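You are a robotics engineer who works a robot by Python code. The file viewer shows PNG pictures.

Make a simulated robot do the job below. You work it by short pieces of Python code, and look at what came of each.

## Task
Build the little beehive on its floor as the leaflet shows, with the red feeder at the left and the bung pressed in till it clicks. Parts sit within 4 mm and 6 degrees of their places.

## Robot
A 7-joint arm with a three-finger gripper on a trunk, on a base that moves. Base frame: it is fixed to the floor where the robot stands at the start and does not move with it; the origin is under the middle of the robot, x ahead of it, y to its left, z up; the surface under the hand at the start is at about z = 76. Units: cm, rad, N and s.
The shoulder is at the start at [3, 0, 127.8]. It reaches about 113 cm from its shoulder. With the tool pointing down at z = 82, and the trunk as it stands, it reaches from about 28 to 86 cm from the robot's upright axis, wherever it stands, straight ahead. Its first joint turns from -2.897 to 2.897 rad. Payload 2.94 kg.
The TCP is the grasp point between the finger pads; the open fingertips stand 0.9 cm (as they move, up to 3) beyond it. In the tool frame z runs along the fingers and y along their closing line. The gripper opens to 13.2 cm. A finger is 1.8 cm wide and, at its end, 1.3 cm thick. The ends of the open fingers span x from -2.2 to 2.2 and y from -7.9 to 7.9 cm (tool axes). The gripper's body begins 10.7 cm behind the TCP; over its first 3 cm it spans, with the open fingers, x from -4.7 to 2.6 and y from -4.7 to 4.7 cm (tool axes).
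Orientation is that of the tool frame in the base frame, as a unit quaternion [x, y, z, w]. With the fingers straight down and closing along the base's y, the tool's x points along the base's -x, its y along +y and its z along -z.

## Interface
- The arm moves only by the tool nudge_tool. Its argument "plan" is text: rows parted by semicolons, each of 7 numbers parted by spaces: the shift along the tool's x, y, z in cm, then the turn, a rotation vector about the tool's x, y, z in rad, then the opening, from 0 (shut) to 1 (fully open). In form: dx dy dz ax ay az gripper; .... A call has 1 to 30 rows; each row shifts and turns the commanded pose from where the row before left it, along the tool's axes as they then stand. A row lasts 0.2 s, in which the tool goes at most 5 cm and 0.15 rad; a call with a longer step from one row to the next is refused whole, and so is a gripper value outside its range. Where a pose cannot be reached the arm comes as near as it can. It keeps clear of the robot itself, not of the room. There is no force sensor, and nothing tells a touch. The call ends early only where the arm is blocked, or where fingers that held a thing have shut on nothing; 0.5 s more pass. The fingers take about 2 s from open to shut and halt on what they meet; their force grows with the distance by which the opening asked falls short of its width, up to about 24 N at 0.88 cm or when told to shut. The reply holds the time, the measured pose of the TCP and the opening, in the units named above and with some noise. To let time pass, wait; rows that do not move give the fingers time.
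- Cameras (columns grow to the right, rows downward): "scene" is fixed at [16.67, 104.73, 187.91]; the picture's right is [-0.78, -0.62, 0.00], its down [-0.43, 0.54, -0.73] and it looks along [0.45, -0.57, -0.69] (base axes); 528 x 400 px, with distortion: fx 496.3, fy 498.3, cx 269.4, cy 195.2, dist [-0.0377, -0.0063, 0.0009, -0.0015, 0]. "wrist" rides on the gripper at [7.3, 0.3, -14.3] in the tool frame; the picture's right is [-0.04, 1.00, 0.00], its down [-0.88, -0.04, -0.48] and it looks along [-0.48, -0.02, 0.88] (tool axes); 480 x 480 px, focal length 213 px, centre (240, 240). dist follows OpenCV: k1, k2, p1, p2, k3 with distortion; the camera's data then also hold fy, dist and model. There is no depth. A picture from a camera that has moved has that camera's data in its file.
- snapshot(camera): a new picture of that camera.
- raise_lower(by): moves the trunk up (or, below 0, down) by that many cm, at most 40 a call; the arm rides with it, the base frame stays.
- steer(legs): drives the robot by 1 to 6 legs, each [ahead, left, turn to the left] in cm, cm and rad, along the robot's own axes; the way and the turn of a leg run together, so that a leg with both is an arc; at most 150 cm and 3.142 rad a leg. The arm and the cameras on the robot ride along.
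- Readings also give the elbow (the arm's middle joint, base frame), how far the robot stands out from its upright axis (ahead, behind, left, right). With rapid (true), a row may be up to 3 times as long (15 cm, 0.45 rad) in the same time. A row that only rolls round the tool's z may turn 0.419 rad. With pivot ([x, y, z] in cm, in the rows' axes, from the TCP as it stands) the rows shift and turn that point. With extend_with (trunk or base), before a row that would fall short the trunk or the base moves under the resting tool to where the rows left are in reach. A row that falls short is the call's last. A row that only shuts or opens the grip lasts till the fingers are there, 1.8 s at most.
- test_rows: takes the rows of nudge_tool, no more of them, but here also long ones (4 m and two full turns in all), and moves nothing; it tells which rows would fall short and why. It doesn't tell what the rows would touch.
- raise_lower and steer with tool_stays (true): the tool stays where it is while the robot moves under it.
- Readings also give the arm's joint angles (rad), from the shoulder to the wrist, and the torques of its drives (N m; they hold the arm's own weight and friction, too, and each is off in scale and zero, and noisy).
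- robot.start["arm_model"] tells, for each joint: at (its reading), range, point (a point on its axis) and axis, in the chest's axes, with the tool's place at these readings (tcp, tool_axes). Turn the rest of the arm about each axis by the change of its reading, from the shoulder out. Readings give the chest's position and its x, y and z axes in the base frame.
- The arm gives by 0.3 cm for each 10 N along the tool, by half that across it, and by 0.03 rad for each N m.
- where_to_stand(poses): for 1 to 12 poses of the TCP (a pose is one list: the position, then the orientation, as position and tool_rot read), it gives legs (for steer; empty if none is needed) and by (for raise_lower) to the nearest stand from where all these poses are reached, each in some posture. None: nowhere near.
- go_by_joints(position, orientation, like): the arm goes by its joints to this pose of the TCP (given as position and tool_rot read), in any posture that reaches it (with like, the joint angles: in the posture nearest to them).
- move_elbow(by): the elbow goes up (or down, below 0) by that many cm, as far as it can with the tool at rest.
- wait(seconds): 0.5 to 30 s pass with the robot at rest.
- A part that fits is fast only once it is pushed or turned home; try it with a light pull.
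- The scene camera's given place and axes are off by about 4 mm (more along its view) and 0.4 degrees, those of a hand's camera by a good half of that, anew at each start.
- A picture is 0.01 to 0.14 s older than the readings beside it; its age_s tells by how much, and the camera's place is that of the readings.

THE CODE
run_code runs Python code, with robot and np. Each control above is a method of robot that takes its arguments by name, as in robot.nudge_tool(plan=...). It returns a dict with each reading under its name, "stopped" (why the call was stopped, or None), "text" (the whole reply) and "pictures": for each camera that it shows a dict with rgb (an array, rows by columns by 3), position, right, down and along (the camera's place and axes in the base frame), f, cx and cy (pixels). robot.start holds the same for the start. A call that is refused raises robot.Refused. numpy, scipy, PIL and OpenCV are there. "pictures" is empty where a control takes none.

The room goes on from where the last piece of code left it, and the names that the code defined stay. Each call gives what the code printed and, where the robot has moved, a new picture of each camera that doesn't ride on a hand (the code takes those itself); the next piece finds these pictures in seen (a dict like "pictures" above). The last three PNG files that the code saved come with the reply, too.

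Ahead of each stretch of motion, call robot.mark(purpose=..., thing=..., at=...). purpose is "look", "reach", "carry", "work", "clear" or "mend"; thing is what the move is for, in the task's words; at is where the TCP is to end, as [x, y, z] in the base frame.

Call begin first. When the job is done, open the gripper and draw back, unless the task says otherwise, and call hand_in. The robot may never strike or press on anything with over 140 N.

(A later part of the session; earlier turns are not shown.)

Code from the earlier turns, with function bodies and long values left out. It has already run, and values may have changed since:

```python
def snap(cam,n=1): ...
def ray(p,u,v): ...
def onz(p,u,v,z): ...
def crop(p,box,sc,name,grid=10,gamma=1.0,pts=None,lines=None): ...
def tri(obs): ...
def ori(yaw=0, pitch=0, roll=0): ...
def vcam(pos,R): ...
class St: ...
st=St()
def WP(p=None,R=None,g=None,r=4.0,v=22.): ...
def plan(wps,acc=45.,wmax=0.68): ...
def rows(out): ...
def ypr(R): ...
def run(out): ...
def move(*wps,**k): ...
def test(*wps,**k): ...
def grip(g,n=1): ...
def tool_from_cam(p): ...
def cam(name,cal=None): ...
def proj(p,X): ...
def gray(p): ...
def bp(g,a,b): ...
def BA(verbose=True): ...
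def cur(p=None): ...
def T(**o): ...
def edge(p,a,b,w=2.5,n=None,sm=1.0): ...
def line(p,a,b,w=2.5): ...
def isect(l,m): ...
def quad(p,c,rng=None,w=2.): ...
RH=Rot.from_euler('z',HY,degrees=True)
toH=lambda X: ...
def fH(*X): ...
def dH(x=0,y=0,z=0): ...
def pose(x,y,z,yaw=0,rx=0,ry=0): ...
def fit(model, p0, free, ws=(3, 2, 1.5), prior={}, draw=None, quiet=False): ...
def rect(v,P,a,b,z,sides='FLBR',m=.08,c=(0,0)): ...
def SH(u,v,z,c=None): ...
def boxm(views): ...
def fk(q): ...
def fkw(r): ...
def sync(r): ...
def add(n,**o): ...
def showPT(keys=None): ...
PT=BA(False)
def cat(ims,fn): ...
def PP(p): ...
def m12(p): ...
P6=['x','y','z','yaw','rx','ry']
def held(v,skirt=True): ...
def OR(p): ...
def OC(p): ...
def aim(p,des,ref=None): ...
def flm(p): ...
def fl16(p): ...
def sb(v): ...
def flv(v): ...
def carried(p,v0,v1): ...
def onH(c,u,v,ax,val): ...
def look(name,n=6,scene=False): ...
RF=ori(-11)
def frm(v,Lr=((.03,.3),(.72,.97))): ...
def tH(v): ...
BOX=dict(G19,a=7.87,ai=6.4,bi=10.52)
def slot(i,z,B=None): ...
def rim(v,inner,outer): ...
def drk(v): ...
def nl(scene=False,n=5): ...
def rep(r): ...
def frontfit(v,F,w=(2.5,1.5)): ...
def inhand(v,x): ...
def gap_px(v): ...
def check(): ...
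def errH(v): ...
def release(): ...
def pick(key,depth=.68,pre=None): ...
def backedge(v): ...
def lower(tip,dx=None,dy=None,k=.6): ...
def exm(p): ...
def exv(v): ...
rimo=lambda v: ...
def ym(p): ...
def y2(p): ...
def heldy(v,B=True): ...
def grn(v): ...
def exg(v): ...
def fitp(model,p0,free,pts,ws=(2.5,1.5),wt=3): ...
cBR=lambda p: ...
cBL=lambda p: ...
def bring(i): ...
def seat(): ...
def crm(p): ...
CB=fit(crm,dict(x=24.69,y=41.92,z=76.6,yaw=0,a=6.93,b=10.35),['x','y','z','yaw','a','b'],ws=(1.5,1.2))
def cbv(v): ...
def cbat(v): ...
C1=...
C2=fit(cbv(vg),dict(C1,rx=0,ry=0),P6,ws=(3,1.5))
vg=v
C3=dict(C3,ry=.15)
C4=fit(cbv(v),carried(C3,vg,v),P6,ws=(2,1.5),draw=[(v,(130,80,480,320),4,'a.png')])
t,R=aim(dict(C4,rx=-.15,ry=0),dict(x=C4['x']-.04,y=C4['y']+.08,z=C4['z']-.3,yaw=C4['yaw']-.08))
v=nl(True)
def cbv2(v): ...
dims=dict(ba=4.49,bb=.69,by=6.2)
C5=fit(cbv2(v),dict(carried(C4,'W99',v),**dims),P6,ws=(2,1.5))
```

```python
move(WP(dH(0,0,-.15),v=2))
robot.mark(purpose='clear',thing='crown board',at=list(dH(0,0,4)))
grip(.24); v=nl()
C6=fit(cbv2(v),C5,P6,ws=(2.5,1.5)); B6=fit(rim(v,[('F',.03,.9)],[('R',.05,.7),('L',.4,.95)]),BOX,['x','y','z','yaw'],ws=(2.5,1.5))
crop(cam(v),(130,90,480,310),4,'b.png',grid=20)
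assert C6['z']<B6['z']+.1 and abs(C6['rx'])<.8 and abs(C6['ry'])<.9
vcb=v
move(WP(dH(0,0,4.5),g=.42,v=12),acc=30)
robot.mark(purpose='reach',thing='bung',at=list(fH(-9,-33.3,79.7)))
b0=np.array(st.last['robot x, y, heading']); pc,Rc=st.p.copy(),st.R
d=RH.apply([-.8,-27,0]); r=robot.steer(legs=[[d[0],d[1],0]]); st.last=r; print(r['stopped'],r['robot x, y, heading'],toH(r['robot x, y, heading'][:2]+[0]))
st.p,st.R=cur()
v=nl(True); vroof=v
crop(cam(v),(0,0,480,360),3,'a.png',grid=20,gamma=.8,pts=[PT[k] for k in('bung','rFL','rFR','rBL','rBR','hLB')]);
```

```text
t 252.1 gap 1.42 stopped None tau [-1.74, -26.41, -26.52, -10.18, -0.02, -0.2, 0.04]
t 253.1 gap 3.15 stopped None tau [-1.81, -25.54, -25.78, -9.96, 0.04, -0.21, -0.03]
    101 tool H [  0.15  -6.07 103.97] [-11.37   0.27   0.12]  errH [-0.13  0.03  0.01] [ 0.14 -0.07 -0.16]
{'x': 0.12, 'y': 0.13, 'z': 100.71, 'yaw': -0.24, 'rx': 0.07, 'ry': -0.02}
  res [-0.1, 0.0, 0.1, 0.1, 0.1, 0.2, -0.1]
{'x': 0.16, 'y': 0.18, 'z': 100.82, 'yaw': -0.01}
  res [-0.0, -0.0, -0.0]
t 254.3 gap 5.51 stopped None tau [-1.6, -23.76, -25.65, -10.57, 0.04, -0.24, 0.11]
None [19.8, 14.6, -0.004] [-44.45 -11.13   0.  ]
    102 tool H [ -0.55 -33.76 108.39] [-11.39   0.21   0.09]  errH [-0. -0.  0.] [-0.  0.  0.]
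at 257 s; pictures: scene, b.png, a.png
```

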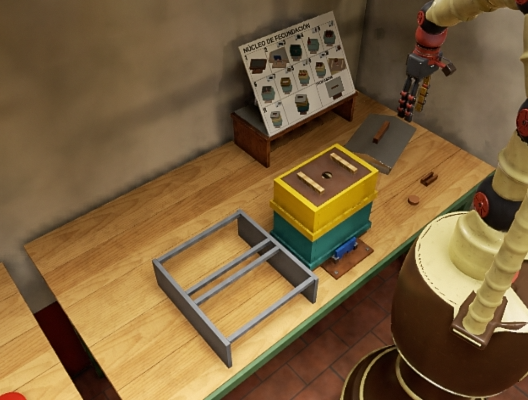

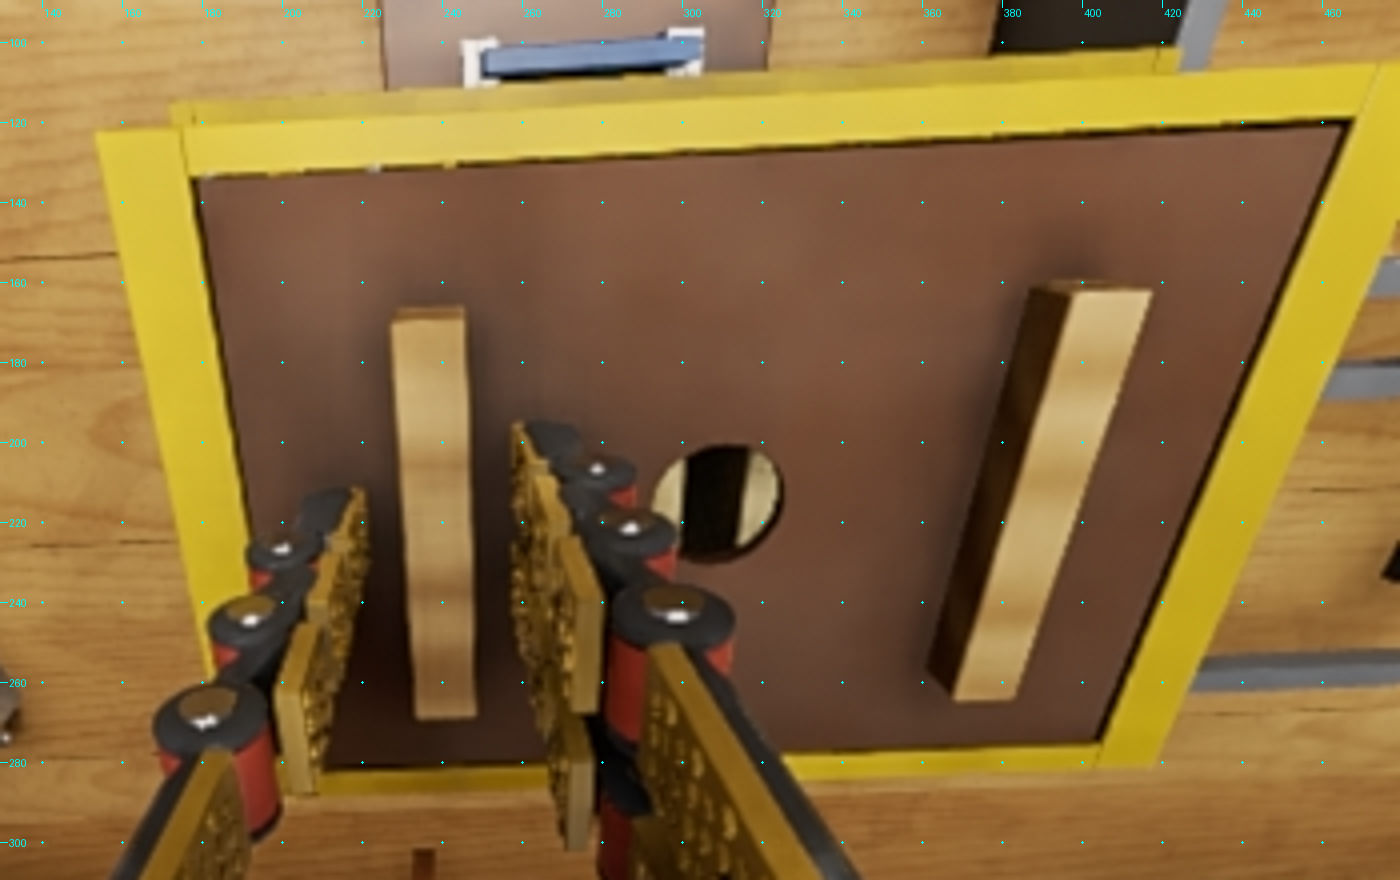

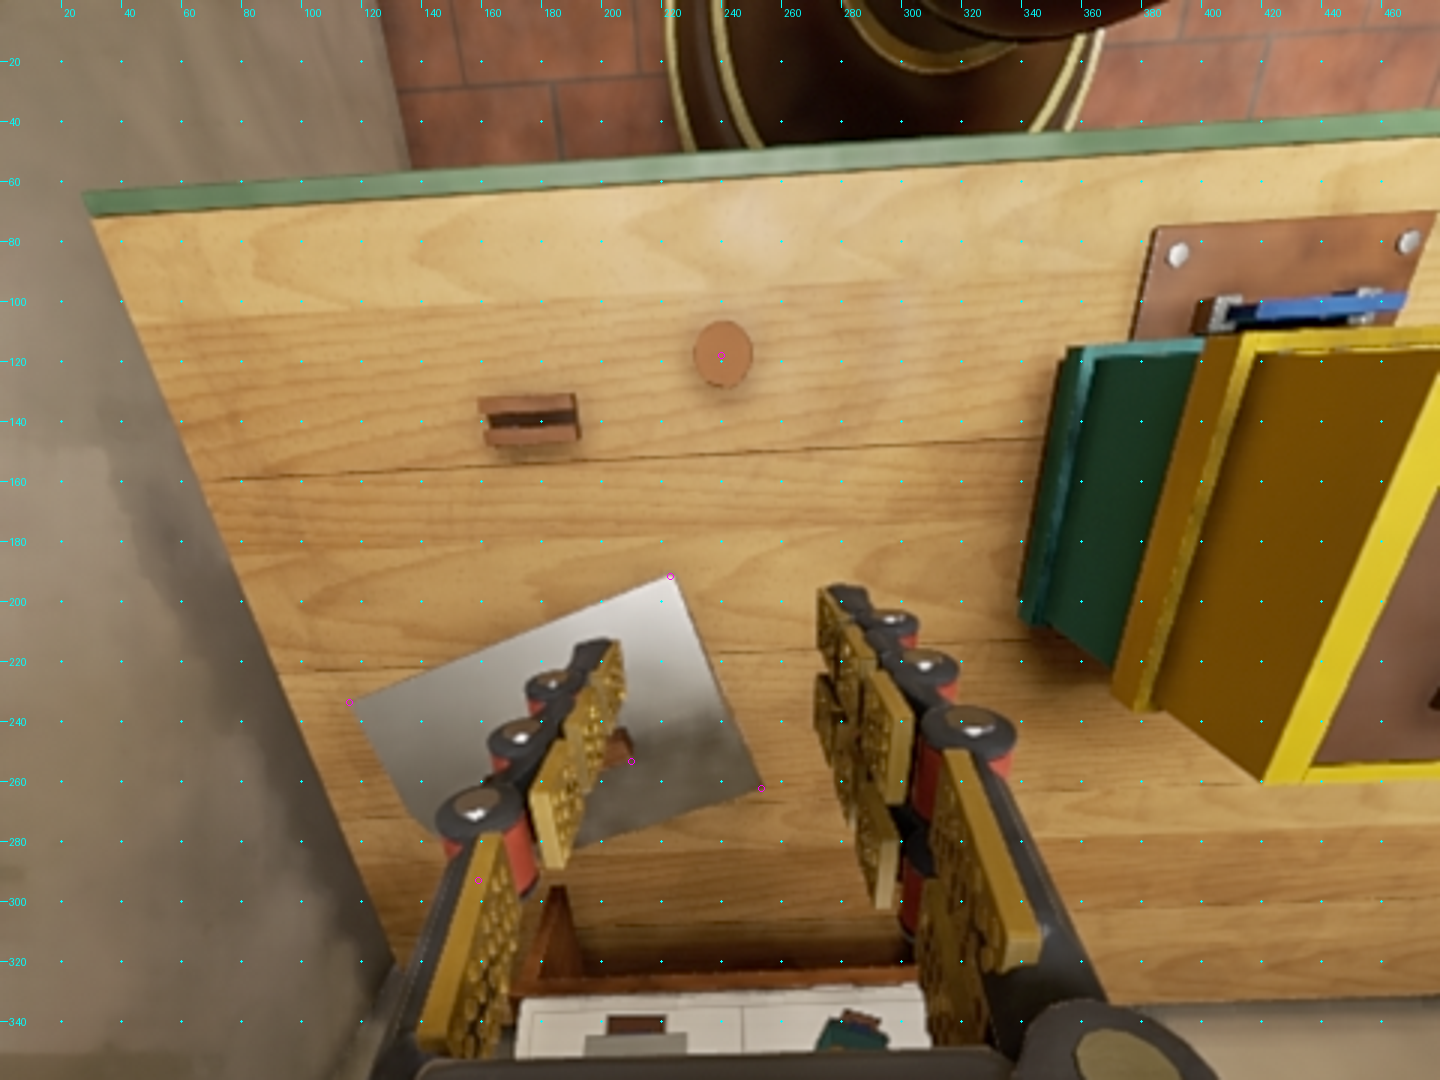

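```python
def circ(v,P,r,z,a0=0,a1=360,n=18,c=(0,0)):
    o=[]
    for a in np.radians(np.linspace(a0,a1,n,endpoint=False)+(a1-a0)/n/2):
        m=np.array([c[0]+r*np.cos(a),c[1]+r*np.sin(a),z]);t=np.array([-np.sin(a),np.cos(a),0])*.12;o.append((v,P(m-t),P(m+t)))
    return o
HO=fit(lambda p:circ('W100',PP(p),p['r'],0,120,330),dict(C5,r=1.4),['x','y','r'],ws=(2,1.5),draw=[('W100',(280,190,340,240),10,'b.png')]); print(C5['x'],C5['y'])
HO=fit(lambda p:circ('W11',PP(p),p['r'],0)+circ('W10',PP(p),p['r'],0),dict(CB,r=1.4),['x','y','r'],ws=(2,1.5)); print(CB)
ws=[WP(fH(-9,-33.25,94),RF,r=8),WP(fH(-9,-33.25,82),v=10)]
test(*ws); move(*ws,acc=28)
v=nl(True)
U=fit(lambda p:circ(v,PP(p),p['r'],0,-110,110),dict(x=-9,y=-33.3,z=77.55,yaw=0,r=1.9),['x','y','r'],ws=(3,1.5),draw=[(v,(180,160,300,260),8,'a.png')])
fit(lambda p:circ(v,PP(p),p['r'],0,-110,110)+circ(vroof,PP(p),p['r'],0)+circ('W3',PP(p),p['r'],0,-30,150),U,['x','y','z','r'],ws=(2,1.5))
fit(lambda p:circ('W3',PP(p),p['r'],p['h'],-90,-40,5)+circ(v,PP(p),p['r'],p['h'],150,210,5),dict(U,h=-1),['h'],ws=(2,1.5));
```

```text
{'x': 0.12, 'y': 0.15, 'r': 1.39}
  res [-0.1, 0.0, 0.8, 0.5, 0.0, -0.0, -0.0, -0.2, -0.3, 0.2, 0.1, -0.0, -0.0, 0.0, 0.2, 0.2, -0.6, 0.3]
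0.13386302167761358 0.2035010199613125
{'x': 24.69, 'y': 41.9, 'r': 1.37}
  res [-0.0, 0.4, 0.5, 0.2, 0.0, -0.2, -0.3, -0.3, -0.3, -0.3, -0.1, 0.0, 0.0, 0.2, 0.1, 0.2, 0.2, -0.3, -0.4, -0.3, -0.0, -0.0, 0.1, 0.3, 0.5, 0.3, -0.1, 0.1, 0.1, 0.1, -0.1, 0.0, 0.1, 0.1, -0.3, -0.8]
{'x': np.float64(24.709623428604278), 'y': np.float64(41.958251943875744), 'z': np.float64(76.4979607906203), 'yaw': np.float64(-0.003123072876901665), 'a': np.float64(6.967077867356895), 'b': np.float64(10.384431381243722)}
11 rows every row is in reach
t 259.9 gap 5.51 stopped None tau [-1.56, -26.65, -23.32, -5.55, 0.08, -0.28, 0.07]
    103 tool H [ -9.04 -33.67  82.16] [-11.06  -0.19   0.01]  errH [-0.04 -0.42  0.16] [ 0.02  0.19 -0.06]
{'x': -9.1, 'y': -33.25, 'r': 1.8}
  res [-0.1, 0.3, 0.1, -0.2, -0.6, 1.1, -0.1, -0.1, 0.1, 0.2, 0.2, -0.0, 0.9, -0.0, 0.9, -1.0, -1.4, 0.2]
{'x': -9.03, 'y': -33.19, 'z': 77.56, 'r': 1.8}
  res [0.8, 1.0, 0.5, -0.0, -0.6, -0.5, -0.6, -0.6, -0.6, -0.6, -0.8, -1.0, -0.1, -1.1, 0.0, None, -0.4, -0.2, 1.1, 0.9, 0.3, 0.4, 0.2, 0.2, -0.1, -0.1, -0.3, -0.3, -0.2, -0.2, 0.1, 0.4, 0.2, 0.5, -0.9, -1.1, -0.2, -0.7, 0.8, 0.7, 0.7, 0.6, 0.5, 0.2, 0.1, 0.3, 0.1, -0.0, -0.0, 0.1, 0.0, 0.1, 0.1, 1.0]
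{'h': -1.19}
  res [0.3, 0.0, 0.1, 0.3, 0.4, -0.5, -0.5, -0.5, -0.7, -0.7]
at 260 s; pictures: scene, b.png, a.png
```

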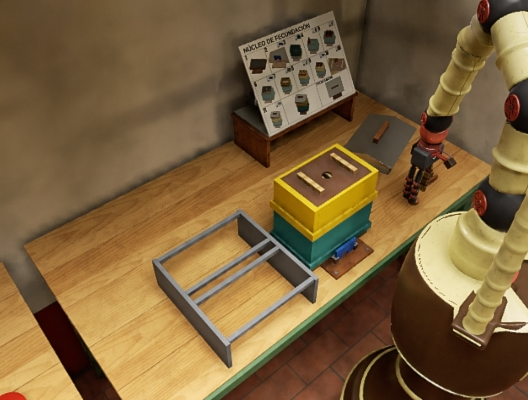

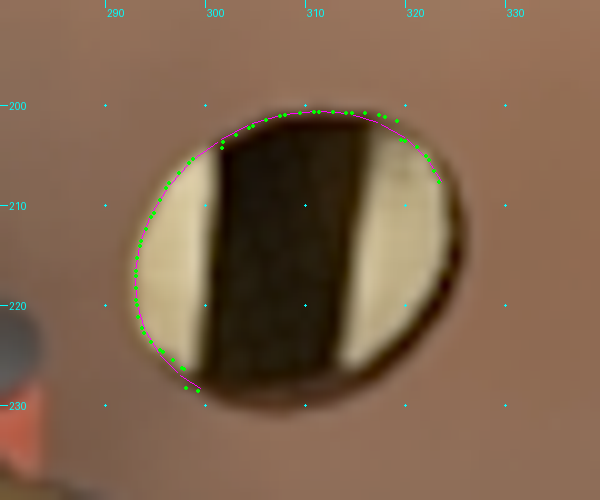

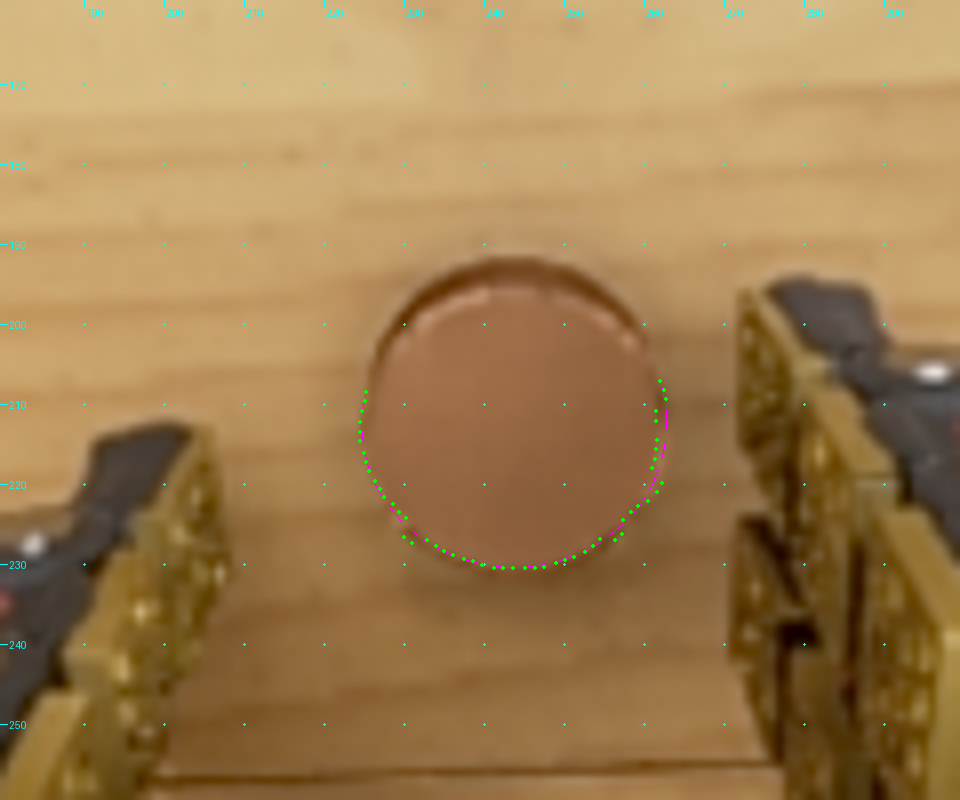

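```python
move(WP(dH(-.03,.3,-1),r=.6,v=5),WP(dH(-.03,.3,-2.42),g=.38,v=5),acc=15)
grip(0.); vg=nl(); assert 3.2<st.last['finger_gap']<3.8
U2=fit(lambda p:circ(vg,PP(p),p['r'],0,-60,60,10)+circ(vg,PP(p),p['r'],-1.15,130,230,8),dict(U,y=tH(vg)[1],r=1.8),['x','y'],ws=(3,1.5),draw=[(vg,(190,180,290,260),6,'b.png')])
t,R=aim(U2,dict(x=.12,y=.13,z=100.7+1.5+1.3),cam(vg)['tool']); t=t-RH.apply(errH(vg)*[.5,.7,.5]); print(toH(t),ypr(R))
robot.mark(purpose='carry',thing='bung',at=list(t-[0,0,1.6]))
move(WP(fH(-8,-31,109.5),r=11,v=20),WP(np.r_[t[:2],109.5],r=3,v=18),WP(t,v=4),acc=28)
v=nl(True)
def cbv3(v):
    def m(p):
        P=PP(p);return rect(v,P,p['ba'],p['bb'],p['bz'],['F',('L',.05,.5)],c=(0,p['by']),m=.15)+rect(v,P,p['ba'],p['bb'],p['bz'],['F',('R',.05,.5)],c=(0,-p['by']),m=.15)
    return m
C7=fit(cbv3(v),dict(C6,rx=0,ry=0),['x','y','z','yaw'],ws=(4,2,1.5),draw=[(v,(60,100,420,300),4,'a.png')])
B7=fit(rim(v,[('F',.03,.97)],[('R',.05,.95),('L',.05,.95),('B',.02,.2),('B',.88,.98)]),BOX,['x','y','z','yaw'],ws=(3,1.5))
U3=carried(U2,vg,v); print({k:round(float(U3[k]),2) for k in P6})
```

```text
t 261.2 gap 5.02 stopped None tau [-0.88, -27.47, -22.87, -4.38, 0.06, -0.25, -0.04]
t 262.1 gap 3.45 stopped None tau [-1.78, -26.6, -23.7, -5.3, -0.13, -0.44, 0.1]
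    104 tool H [ -9.   -33.27  79.64] [-10.97  -0.19   0.12]  errH [ 0.03 -0.32  0.06] [0.12 0.19 0.02]
{'x': -8.95, 'y': -33.24}
  res [-0.2, 0.5, -0.4, -0.3, 0.2, -0.1, 0.8, -0.0, -0.2, -0.2, -0.1, -0.1, 0.0, 0.1, 0.1, -0.1, -0.1, -0.2]
[  0.05   0.32 105.56] [-10.97  -0.19   0.12]
t 267.4 gap 3.45 stopped None tau [-1.63, -22.31, -24.11, -9.64, -0.02, -0.27, 0.18]
    105 tool H [  0.01   0.04 105.58] [-10.97  -0.1    0.03]  errH [-0.05 -0.28  0.02] [0.03 0.1  0.03]
{'x': 0.13, 'y': 0.19, 'z': 100.69, 'yaw': -0.24}
  res [-0.0, 0.0, 0.1, 0.0]
{'x': 0.18, 'y': 0.22, 'z': 100.79, 'yaw': 0.01}
  res [0.0, 0.0, -0.0, -0.1, -0.3]
{'x': 0.06, 'y': 0.07, 'z': 103.49, 'yaw': 0.01, 'rx': -0.09, 'ry': -0.09}
at 267 s; pictures: scene, b.png, a.png
```

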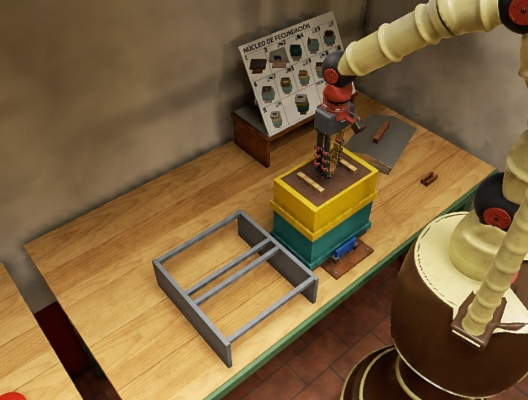

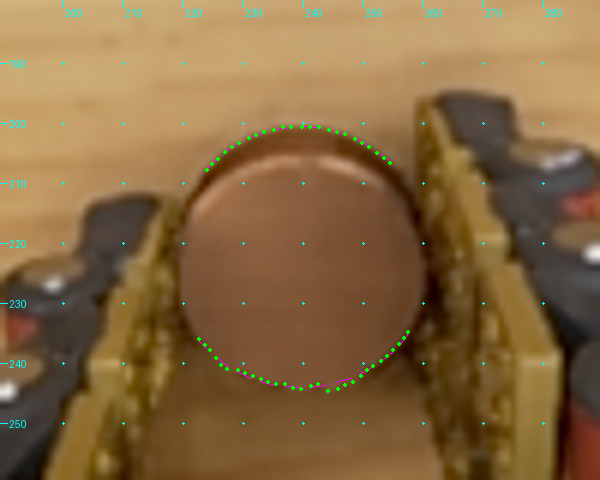

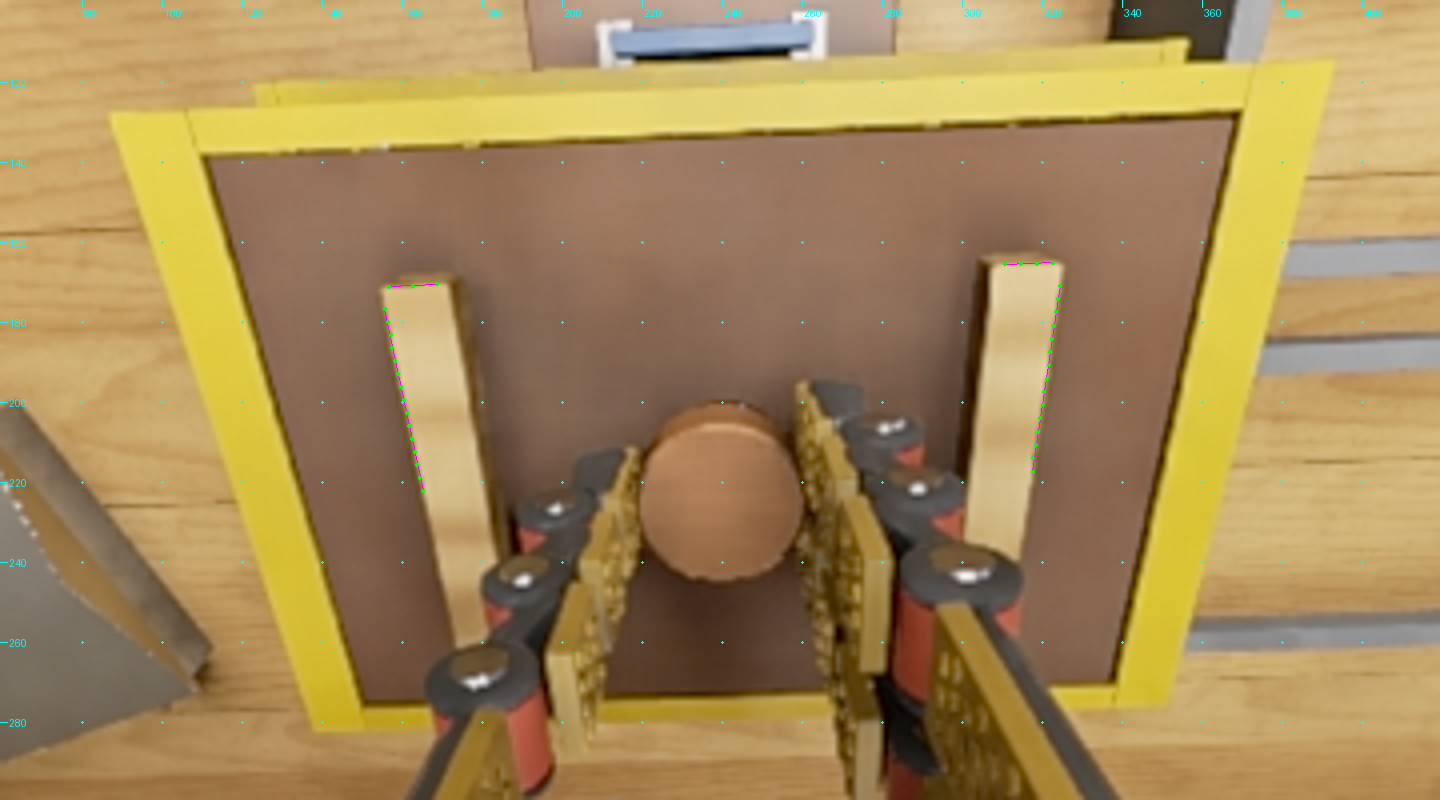

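```python
def bchk(draw='a.png'):
    v=nl(True)
    C=fit(cbv3(v),C7,['x','y','z','yaw'],ws=(3,2,1.5),quiet=True)
    B=fit(rim(v,[('F',.03,.97)],[('R',.05,.95),('L',.05,.95),('B',.02,.2),('B',.88,.98)]),BOX,['x','y','z','yaw'],ws=(3,1.5),quiet=True)
    Uc=carried(U2,vg,v)
    Uf=fit(lambda p:circ(v,PP(p),p['r'],0,-60,60,10),Uc,['z'],ws=(4,1.5),quiet=True)
    f=lambda p:np.array([p[k] for k in 'xyz'])
    print('board',f(C),'box',f(B),'board-box z %.2f'%(C['z']-B['z']),'bung(carried)-board',f(Uc)-f(C),'bung z seen - board %.2f'%(Uf['z']-C['z']))
    cat([crop(cam(v),(70,100,410,300),3,draw,grid=20,gamma=.8),crop(cam(v),(205,185,275,255),8,draw,gamma=.7)],draw); return v,C,Uc
move(WP(dH(.06,.08,-.3),r=.2,v=2),WP(dH(.06,.08,-1.15),v=2.5),acc=10)
v,C,Uc=bchk()
```

```text
t 268.4 gap 3.45 stopped None tau [-1.62, -22.87, -24.42, -9.58, -0.04, -0.32, 0.12]
    106 tool H [  0.14   0.05 104.37] [-10.97  -0.2    0.06]  errH [ 0.03 -0.35 -0.05] [0.06 0.2  0.03]
board [  0.17   0.17 100.67] box [  0.22   0.22 100.77] board-box z -0.10 bung(carried)-board [ 0.02 -0.09  1.6 ] bung z seen - board 1.71
at 268 s; pictures: scene, a.png
```

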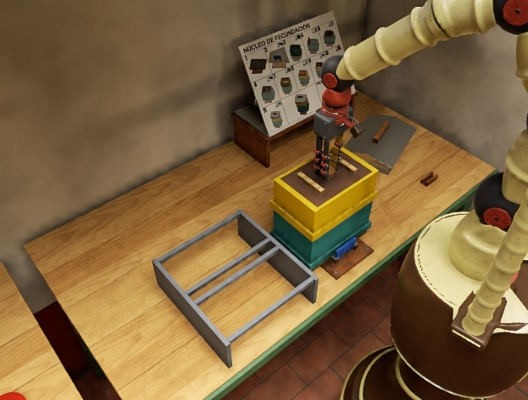

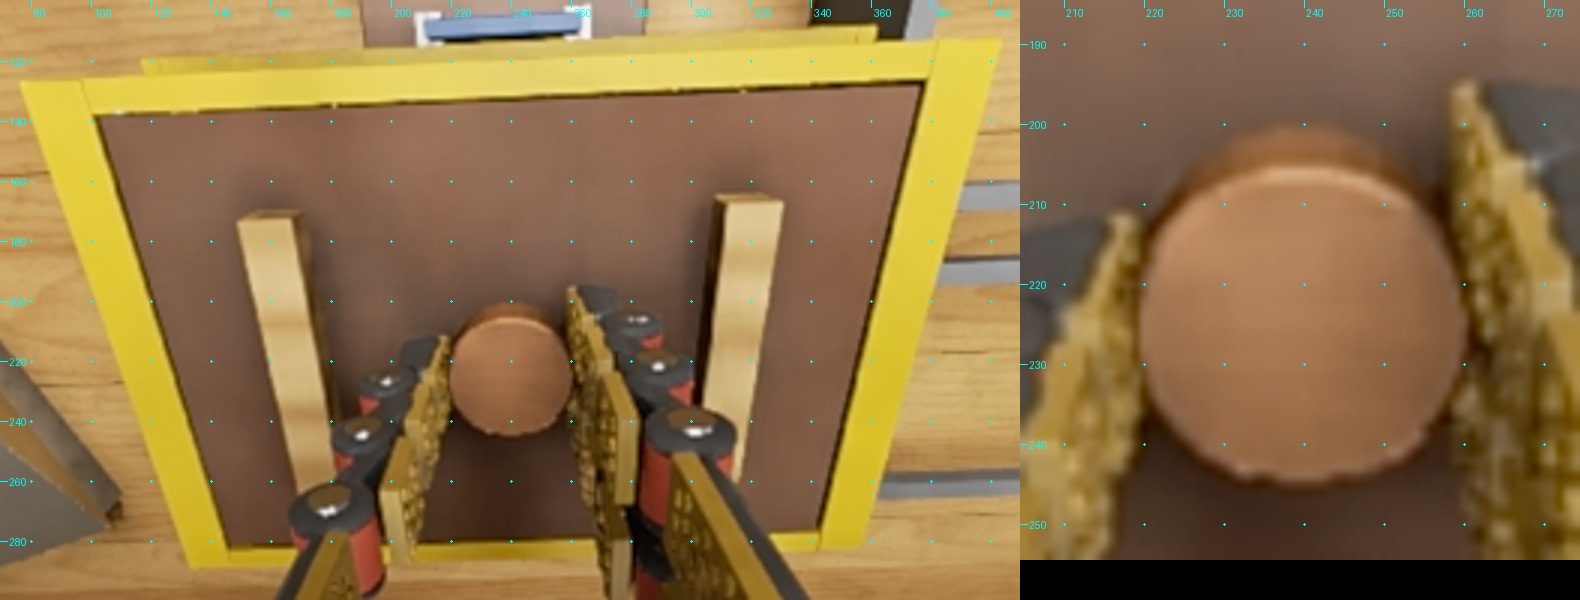

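```python
robot.mark(purpose='work',thing='bung',at=list(dH(0,.05,-.6)))
zfree=st.p[2]
move(WP(dH(-.01,.06,-.1),r=.08,v=1.5),WP(dH(-.01,.06,-1.15),v=1.5),acc=10)
v,C,Uc=bchk()
```

```text
t 269.3 gap 3.45 stopped None tau [-1.45, -14.58, -17.38, -6.85, -0.02, -0.78, 0.09]
    107 tool H [  0.13   0.16 103.85] [-10.99   0.04   0.08]  errH [ 0.02 -0.3   0.59] [ 0.08 -0.04  0.01]
board [  0.1    0.2  100.69] box [  0.18   0.19 100.8 ] board-box z -0.10 bung(carried)-board [ 0.08 -0.01  1.07] bung z seen - board 1.15
at 269 s; pictures: scene, a.png
```

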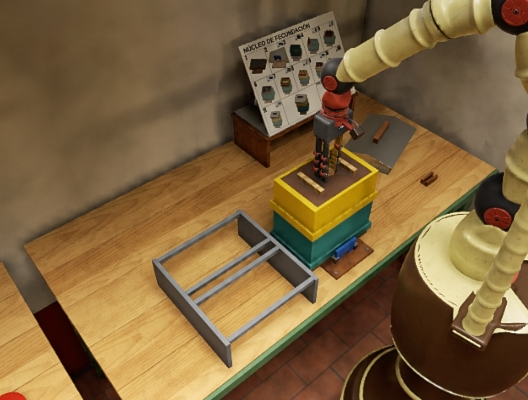

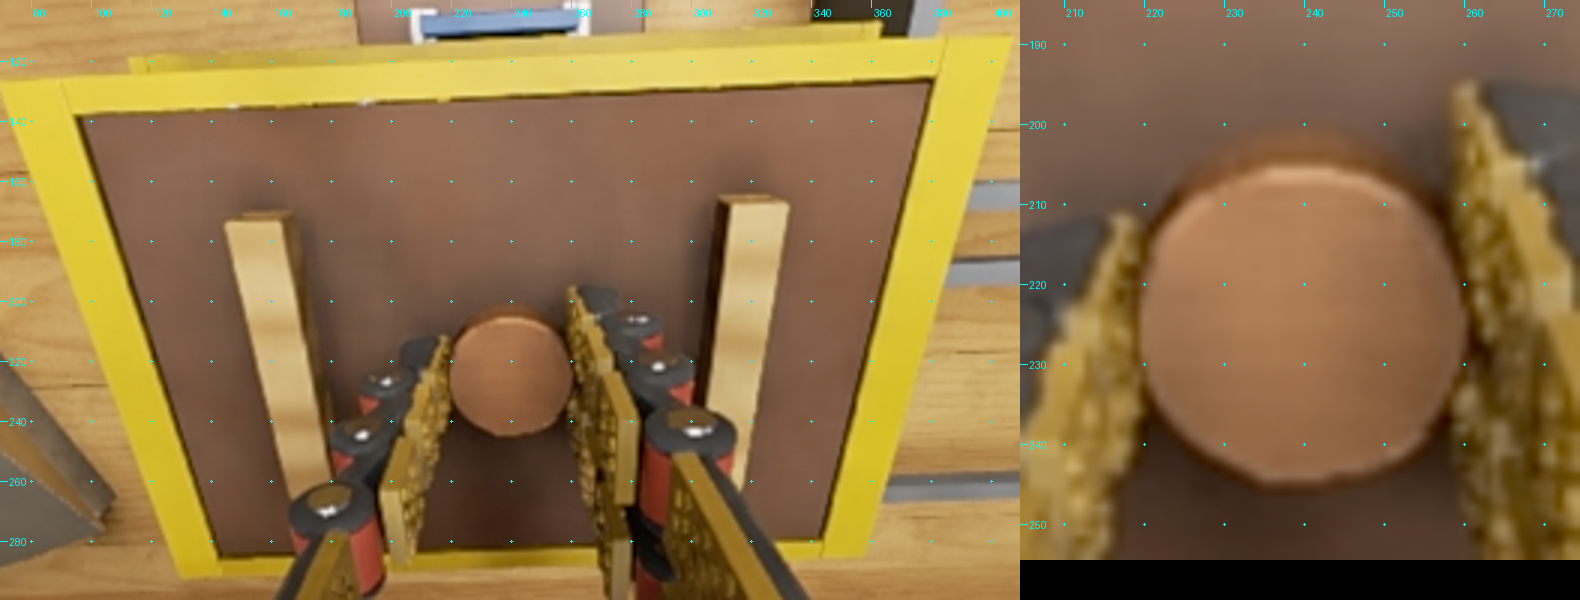

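```python
move(WP(dH(0,0,.93),v=1.5),acc=10)
v,C,Uc=bchk()
```

```text
t 270.5 gap 3.45 stopped None tau [-1.46, -21.85, -24.59, -10.2, 0.1, -0.23, 0.15]
    108 tool H [  0.04   0.15 104.22] [-10.97  -0.04   0.04]  errH [-0.07 -0.31  0.03] [0.04 0.04 0.03]
board [  0.01   0.2  101.07] box [  0.1    0.16 100.83] board-box z 0.24 bung(carried)-board [ 0.08 -0.01  1.06] bung z seen - board 1.16
at 271 s; pictures: scene, a.png
```

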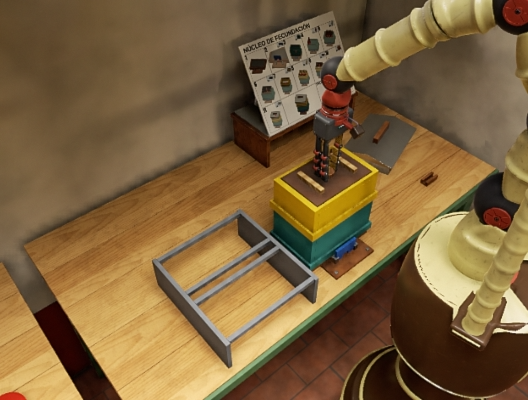

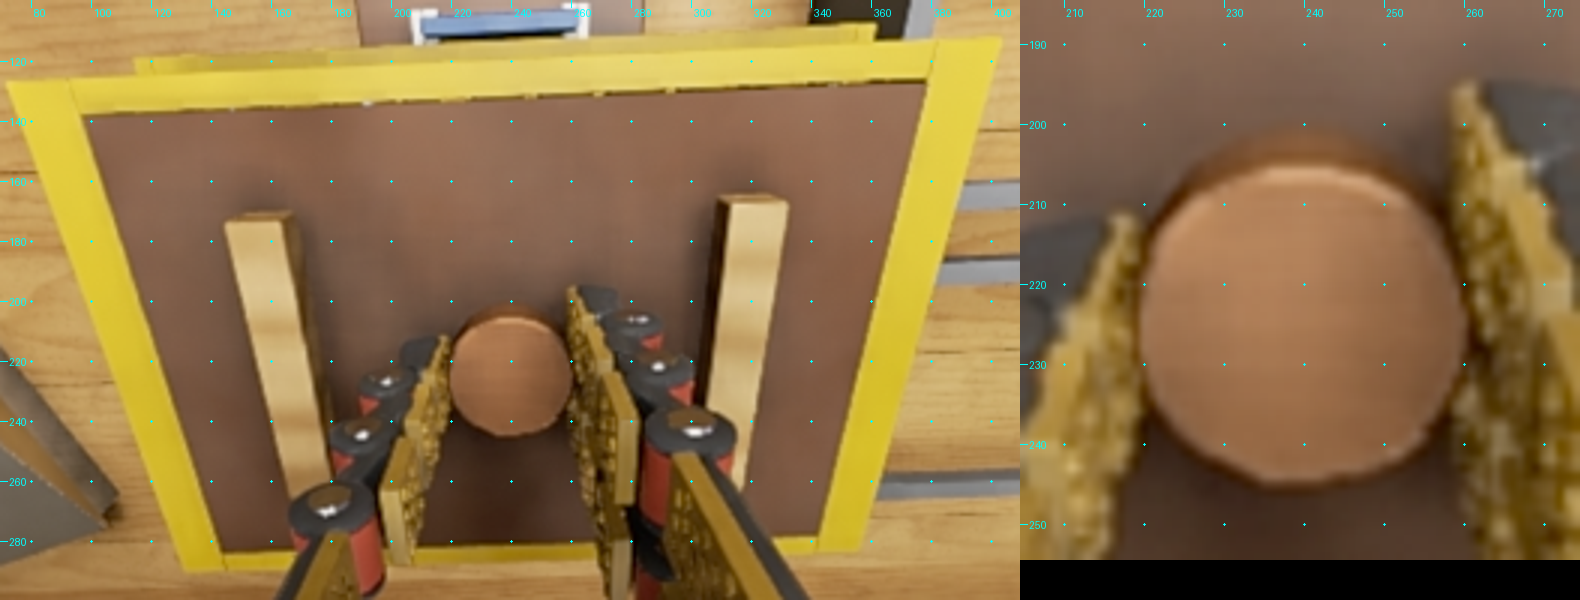

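```python
move(WP(dH(.02,0,-.47),v=1.5),acc=10)
robot.mark(purpose='clear',thing='bung',at=list(dH(0,0,4)))
grip(.37)
v,C,Uc=bchk('b.png')
assert abs(C['z']-100.69)<.17
RO=dict(x=17.2,y=-47.0,z=79.7,yaw=18.9,a=9.35,b=13.35,hr=2.2,hh=4.1,ha=.85,hl=6.0,rx=0,ry=0)
robot.mark(purpose='reach',thing='roof',at=list(fH(17.2,-47,85.1)))
move(WP(np.r_[st.p[:2],108.5],r=2.5,v=12),WP(fH(17.2,-46.7,106),ori(97.9),.33,r=10),WP(fH(17.2,-46.7,89),v=12),acc=28)
v=nl(True); vr=v
P=PP(RO)
crop(cam(v),(60,20,420,340),4,'a.png',gamma=.8,grid=20,lines=[[A,B] for _,A,B in rect(v,P,9.35,13.35,0,m=0)+rect(v,P,.85,6,4.1,m=0)]);
```

```text
t 271.1 gap 3.45 stopped None tau [-1.23, -20.68, -21.76, -8.87, 0.03, -0.44, 0.16]
t 272.1 gap 4.82 stopped None tau [-1.07, -22.52, -24.4, -9.18, -0.06, -0.26, 0.06]
    109 tool H [  0.07   0.2  103.75] [-10.93   0.02   0.  ]  errH [-0.05 -0.26  0.03] [ 0.   -0.02  0.07]
board [  0.01   0.18 100.71] box [  0.14   0.18 100.82] board-box z -0.11 bung(carried)-board [0.12 0.05 0.95] bung z seen - board 1.10
t 277.9 gap 4.26 stopped None tau [-1.45, -44.8, -31.4, -10.56, -0.16, -0.15, 0.08]
    110 tool H [ 17.09 -47.05  88.96] [97.87  0.01 -0.22]  errH [-0.11 -0.35 -0.04] [ 0.08 -0.2  -0.03]
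at 278 s; pictures: scene, b.png, a.png
```

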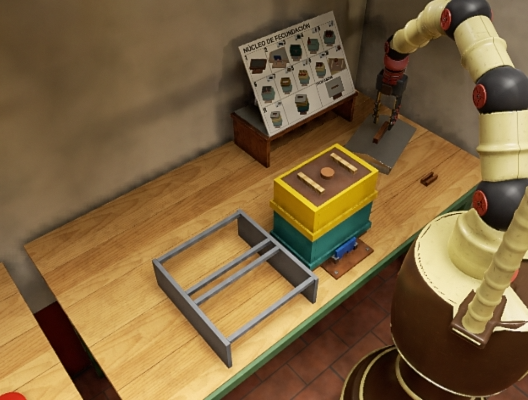

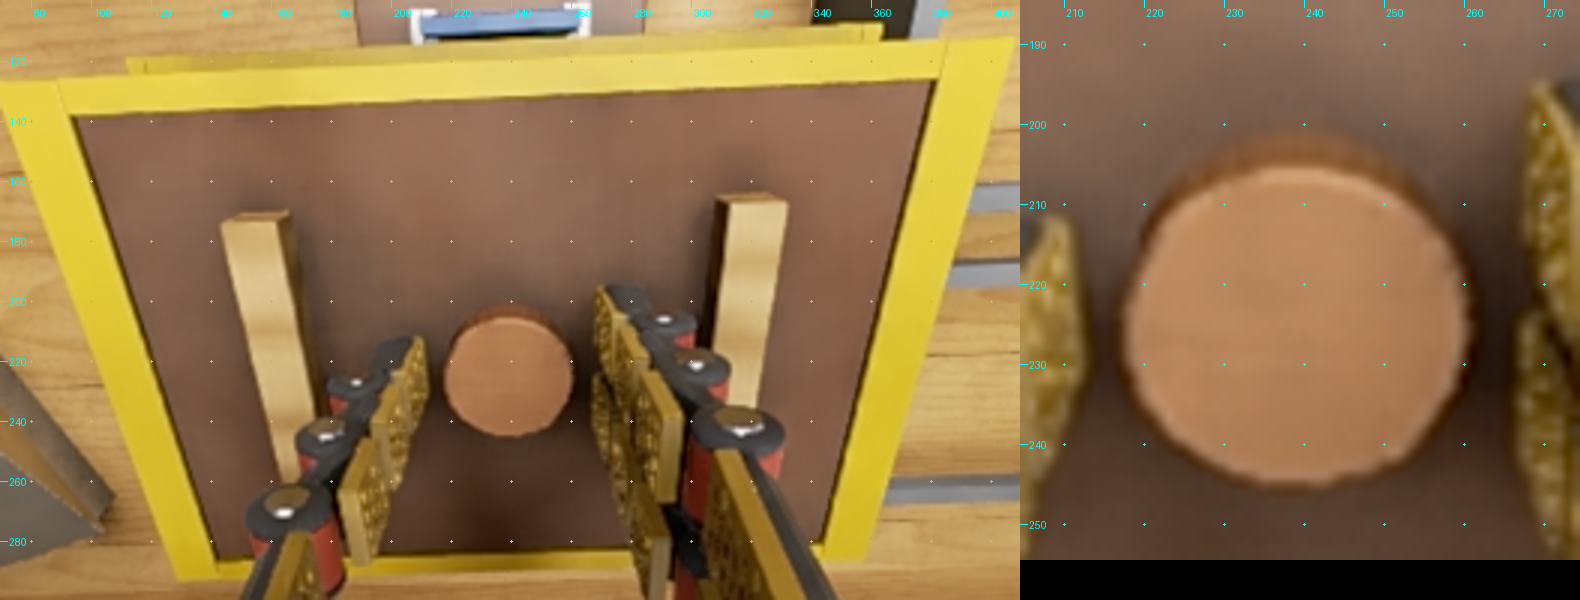

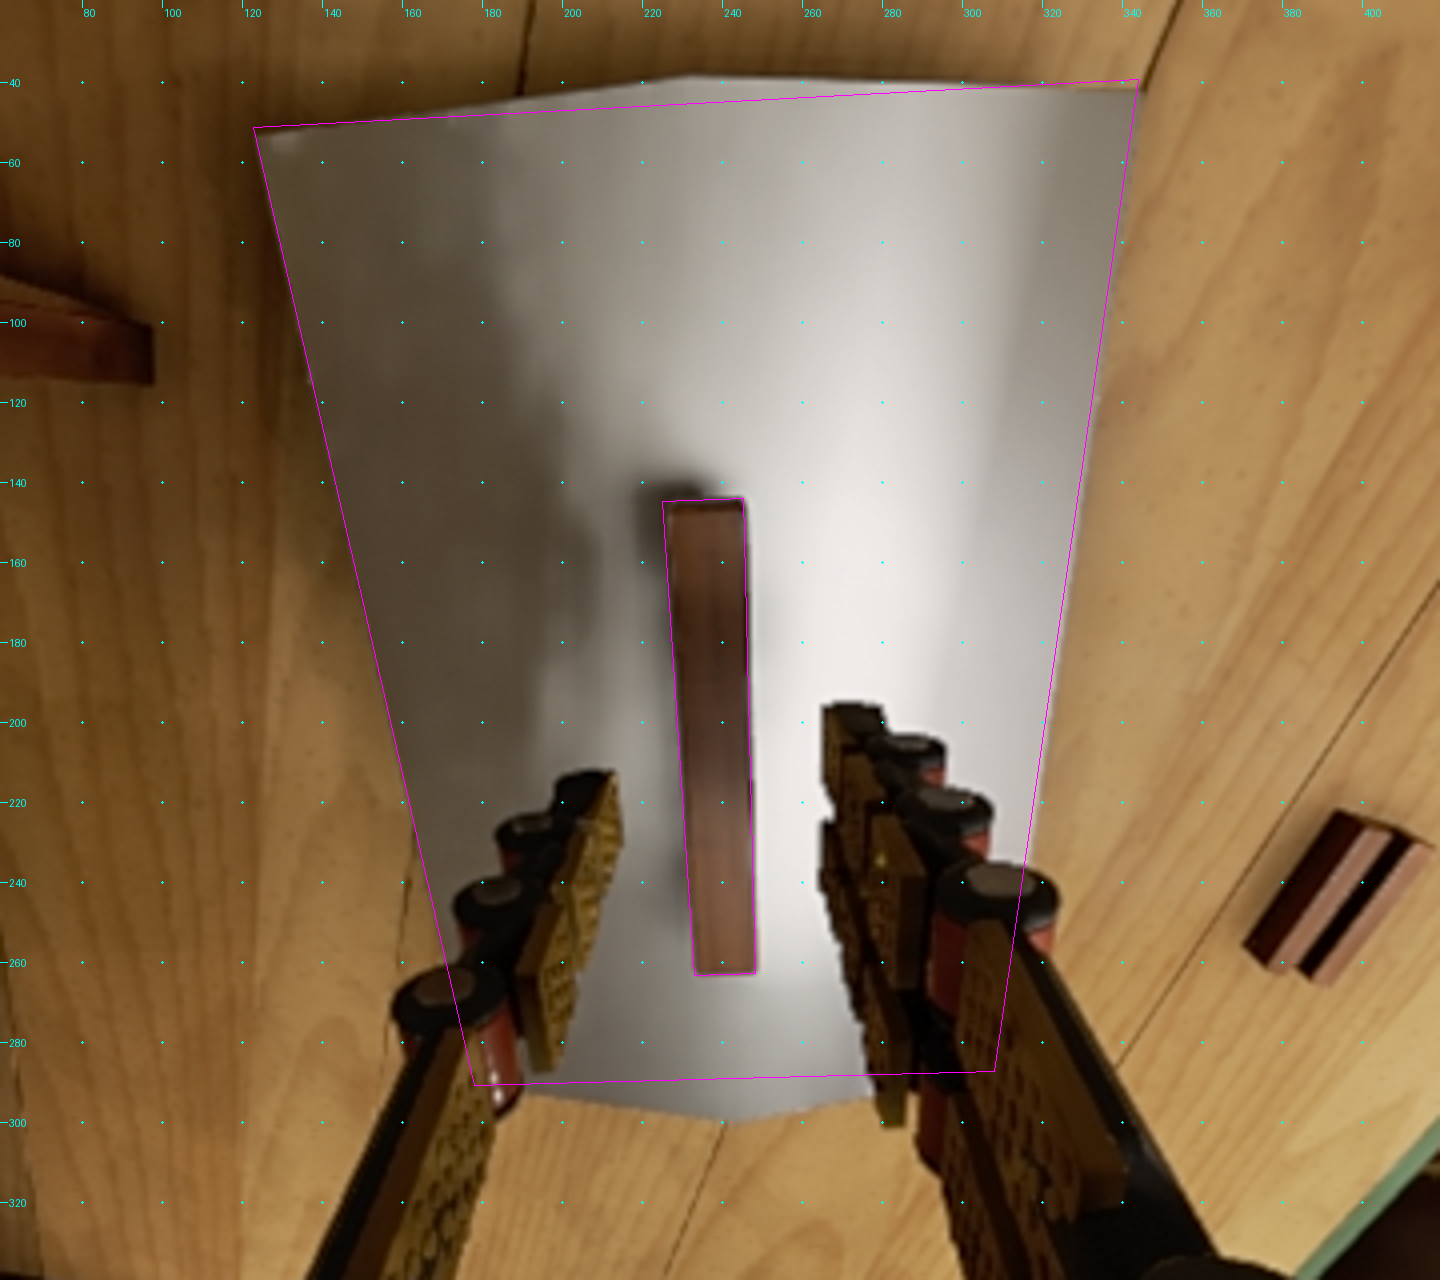

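```python
def gab(v,P,p,sy,sx,t0=.05,t1=.95):
    A=P([0,sy*p['b'],p['hr']]);B=P([sx*p['a'],sy*p['b'],0]);return [(v,A+(B-A)*t0,A+(B-A)*t1)]
def rov(v):
    def m(p):
        P=PP(p)
        return rect(v,P,p['a'],p['b'],0,[('F',.03,.6),('B',.03,.7)])+gab(v,P,p,-1,1)+gab(v,P,p,-1,-1)+rect(v,P,p['ha'],p['hl'],p['hh'],['R','L',('F',.03,.25),('B',.03,.3)],m=.2)
    return m
def roall(p):
    P=PP(p);o=rov(vr)(p)+gab(vr,P,p,1,1,.05,.6)+gab(vr,P,p,1,-1,.05,.4)
    o+=gab(vroof,P,p,1,1)+gab(vroof,P,p,1,-1)+gab(vroof,P,p,-1,-1)+rect(vroof,P,p['a'],p['b'],0,['F',('B',.5,.95)])
    o+=gab('W2',P,p,1,1)+gab('W2',P,p,1,-1)+rect('W2',P,p['a'],p['b'],0,[('F',.5,.95),('B',.7,.95)])+rect('W2',P,p['ha'],p['hl'],p['hh'],['L',('B',.4,.95)],m=.2)
    o+=gab('W0',P,p,1,1)+gab('W0',P,p,1,-1)+gab('W0',P,p,-1,1)+rect('W0',P,p['a'],p['b'],0,'B')+rect('W0',P,p['ha'],p['hl'],p['hh'],'B')
    return o
R0=fit(roall,RO,['x','y','z','yaw','a','b','hr','hh','ha','hl'],ws=(3,2,1.5))
R1=fit(rov(vr),R0,['x','y','yaw'],ws=(2,1.5)); fit(rov(vr),R0,P6,ws=(2,1.5))
zt=R0['z']+R0['hr']+.25+2.95; d=np.array([R1['x'],R1['y'],zt])-tH(vr); print(d); assert abs(d[:2]).max()<.5 and 84.8<zt<85.5
move(WP(dH(d[0],d[1],-1.5),r=1,v=6),WP(dH(*d),g=.25,v=6),acc=18)
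grip(0.); vg=nl(); assert 1.3<st.last['finger_gap']<1.9
R2=fit(rov(vg),R1,P6,ws=(4,2,1.5))
robot.mark(purpose='carry',thing='roof',at=list(fH(.17,.2,108.5)))
move(WP(dH(0,0,1.5),r=1,v=5),WP(dH(-1.2,0,4.5),v=8),acc=18)
v=nl(True)
R3=fit(rov(v),carried(R2,vg,v),P6,ws=(5,2,1.5),draw=[(v,(60,0,420,340),3,'a.png')])
```

```text
{'x': 17.13, 'y': -46.91, 'z': 79.73, 'yaw': 18.81, 'a': 9.44, 'b': 13.3, 'hr': 2.14, 'hh': 4.2, 'ha': 0.88, 'hl': 5.98}
  res [0.1, -0.2, -0.0, -0.1, 1.0, 1.0, -0.0, -0.1, -0.0, 0.1, -0.9, 0.6, 0.3, 0.0, 0.1, 0.0, -0.1, -0.1, 0.2, 0.2, 0.0, 0.2, -0.1, 0.5, 0.3, 0.4]
{'x': 17.12, 'y': -46.91, 'yaw': 18.87}
  res [0.1, -0.1, 0.0, -0.0, 1.0, 1.0, 0.0, -0.1]
{'x': 17.12, 'y': -46.93, 'z': 79.72, 'yaw': 18.88, 'rx': 0.3, 'ry': -0.05}
  res [-0.0, 0.0, -0.0, -0.0, 0.5, 0.8, 0.1, -0.1]
[ 0.03  0.14 -3.89]
t 279.2 gap 3.29 stopped None tau [-1.73, -46.62, -31.47, -9.57, -0.12, -0.19, 0.17]
t 280.2 gap 1.79 stopped None tau [-1.73, -46.59, -32.41, -10.3, -0.14, -0.31, 0.13]
    111 tool H [ 17.19 -46.9   85.16] [97.87  0.04  0.04]  errH [-0.04 -0.34  0.05] [ 0.02  0.05 -0.03]
{'x': 17.2, 'y': -46.93, 'z': 79.8, 'yaw': 18.91, 'rx': 0.09, 'ry': -0.01}
  res [-0.0, 0.1, -0.0, 0.0, 0.6, 1.0, 0.1, -0.5]
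t 281.6 gap 1.79 stopped None tau [-1.32, -49.1, -34.44, -11.61, -0.13, -0.19, 0.04]
    112 tool H [ 16.1  -47.04  89.37] [97.83  0.09  0.07]  errH [ 0.07 -0.48 -0.24] [ 0.07  0.09 -0.07]
{'x': 16.11, 'y': -47.06, 'z': 84.01, 'yaw': 18.88, 'rx': 0.05, 'ry': 0.01}
  res [-0.0, 0.1, -0.0, -0.0, 0.8, 1.0, 0.1, -0.7]
at 282 s; pictures: scene, a.png
```

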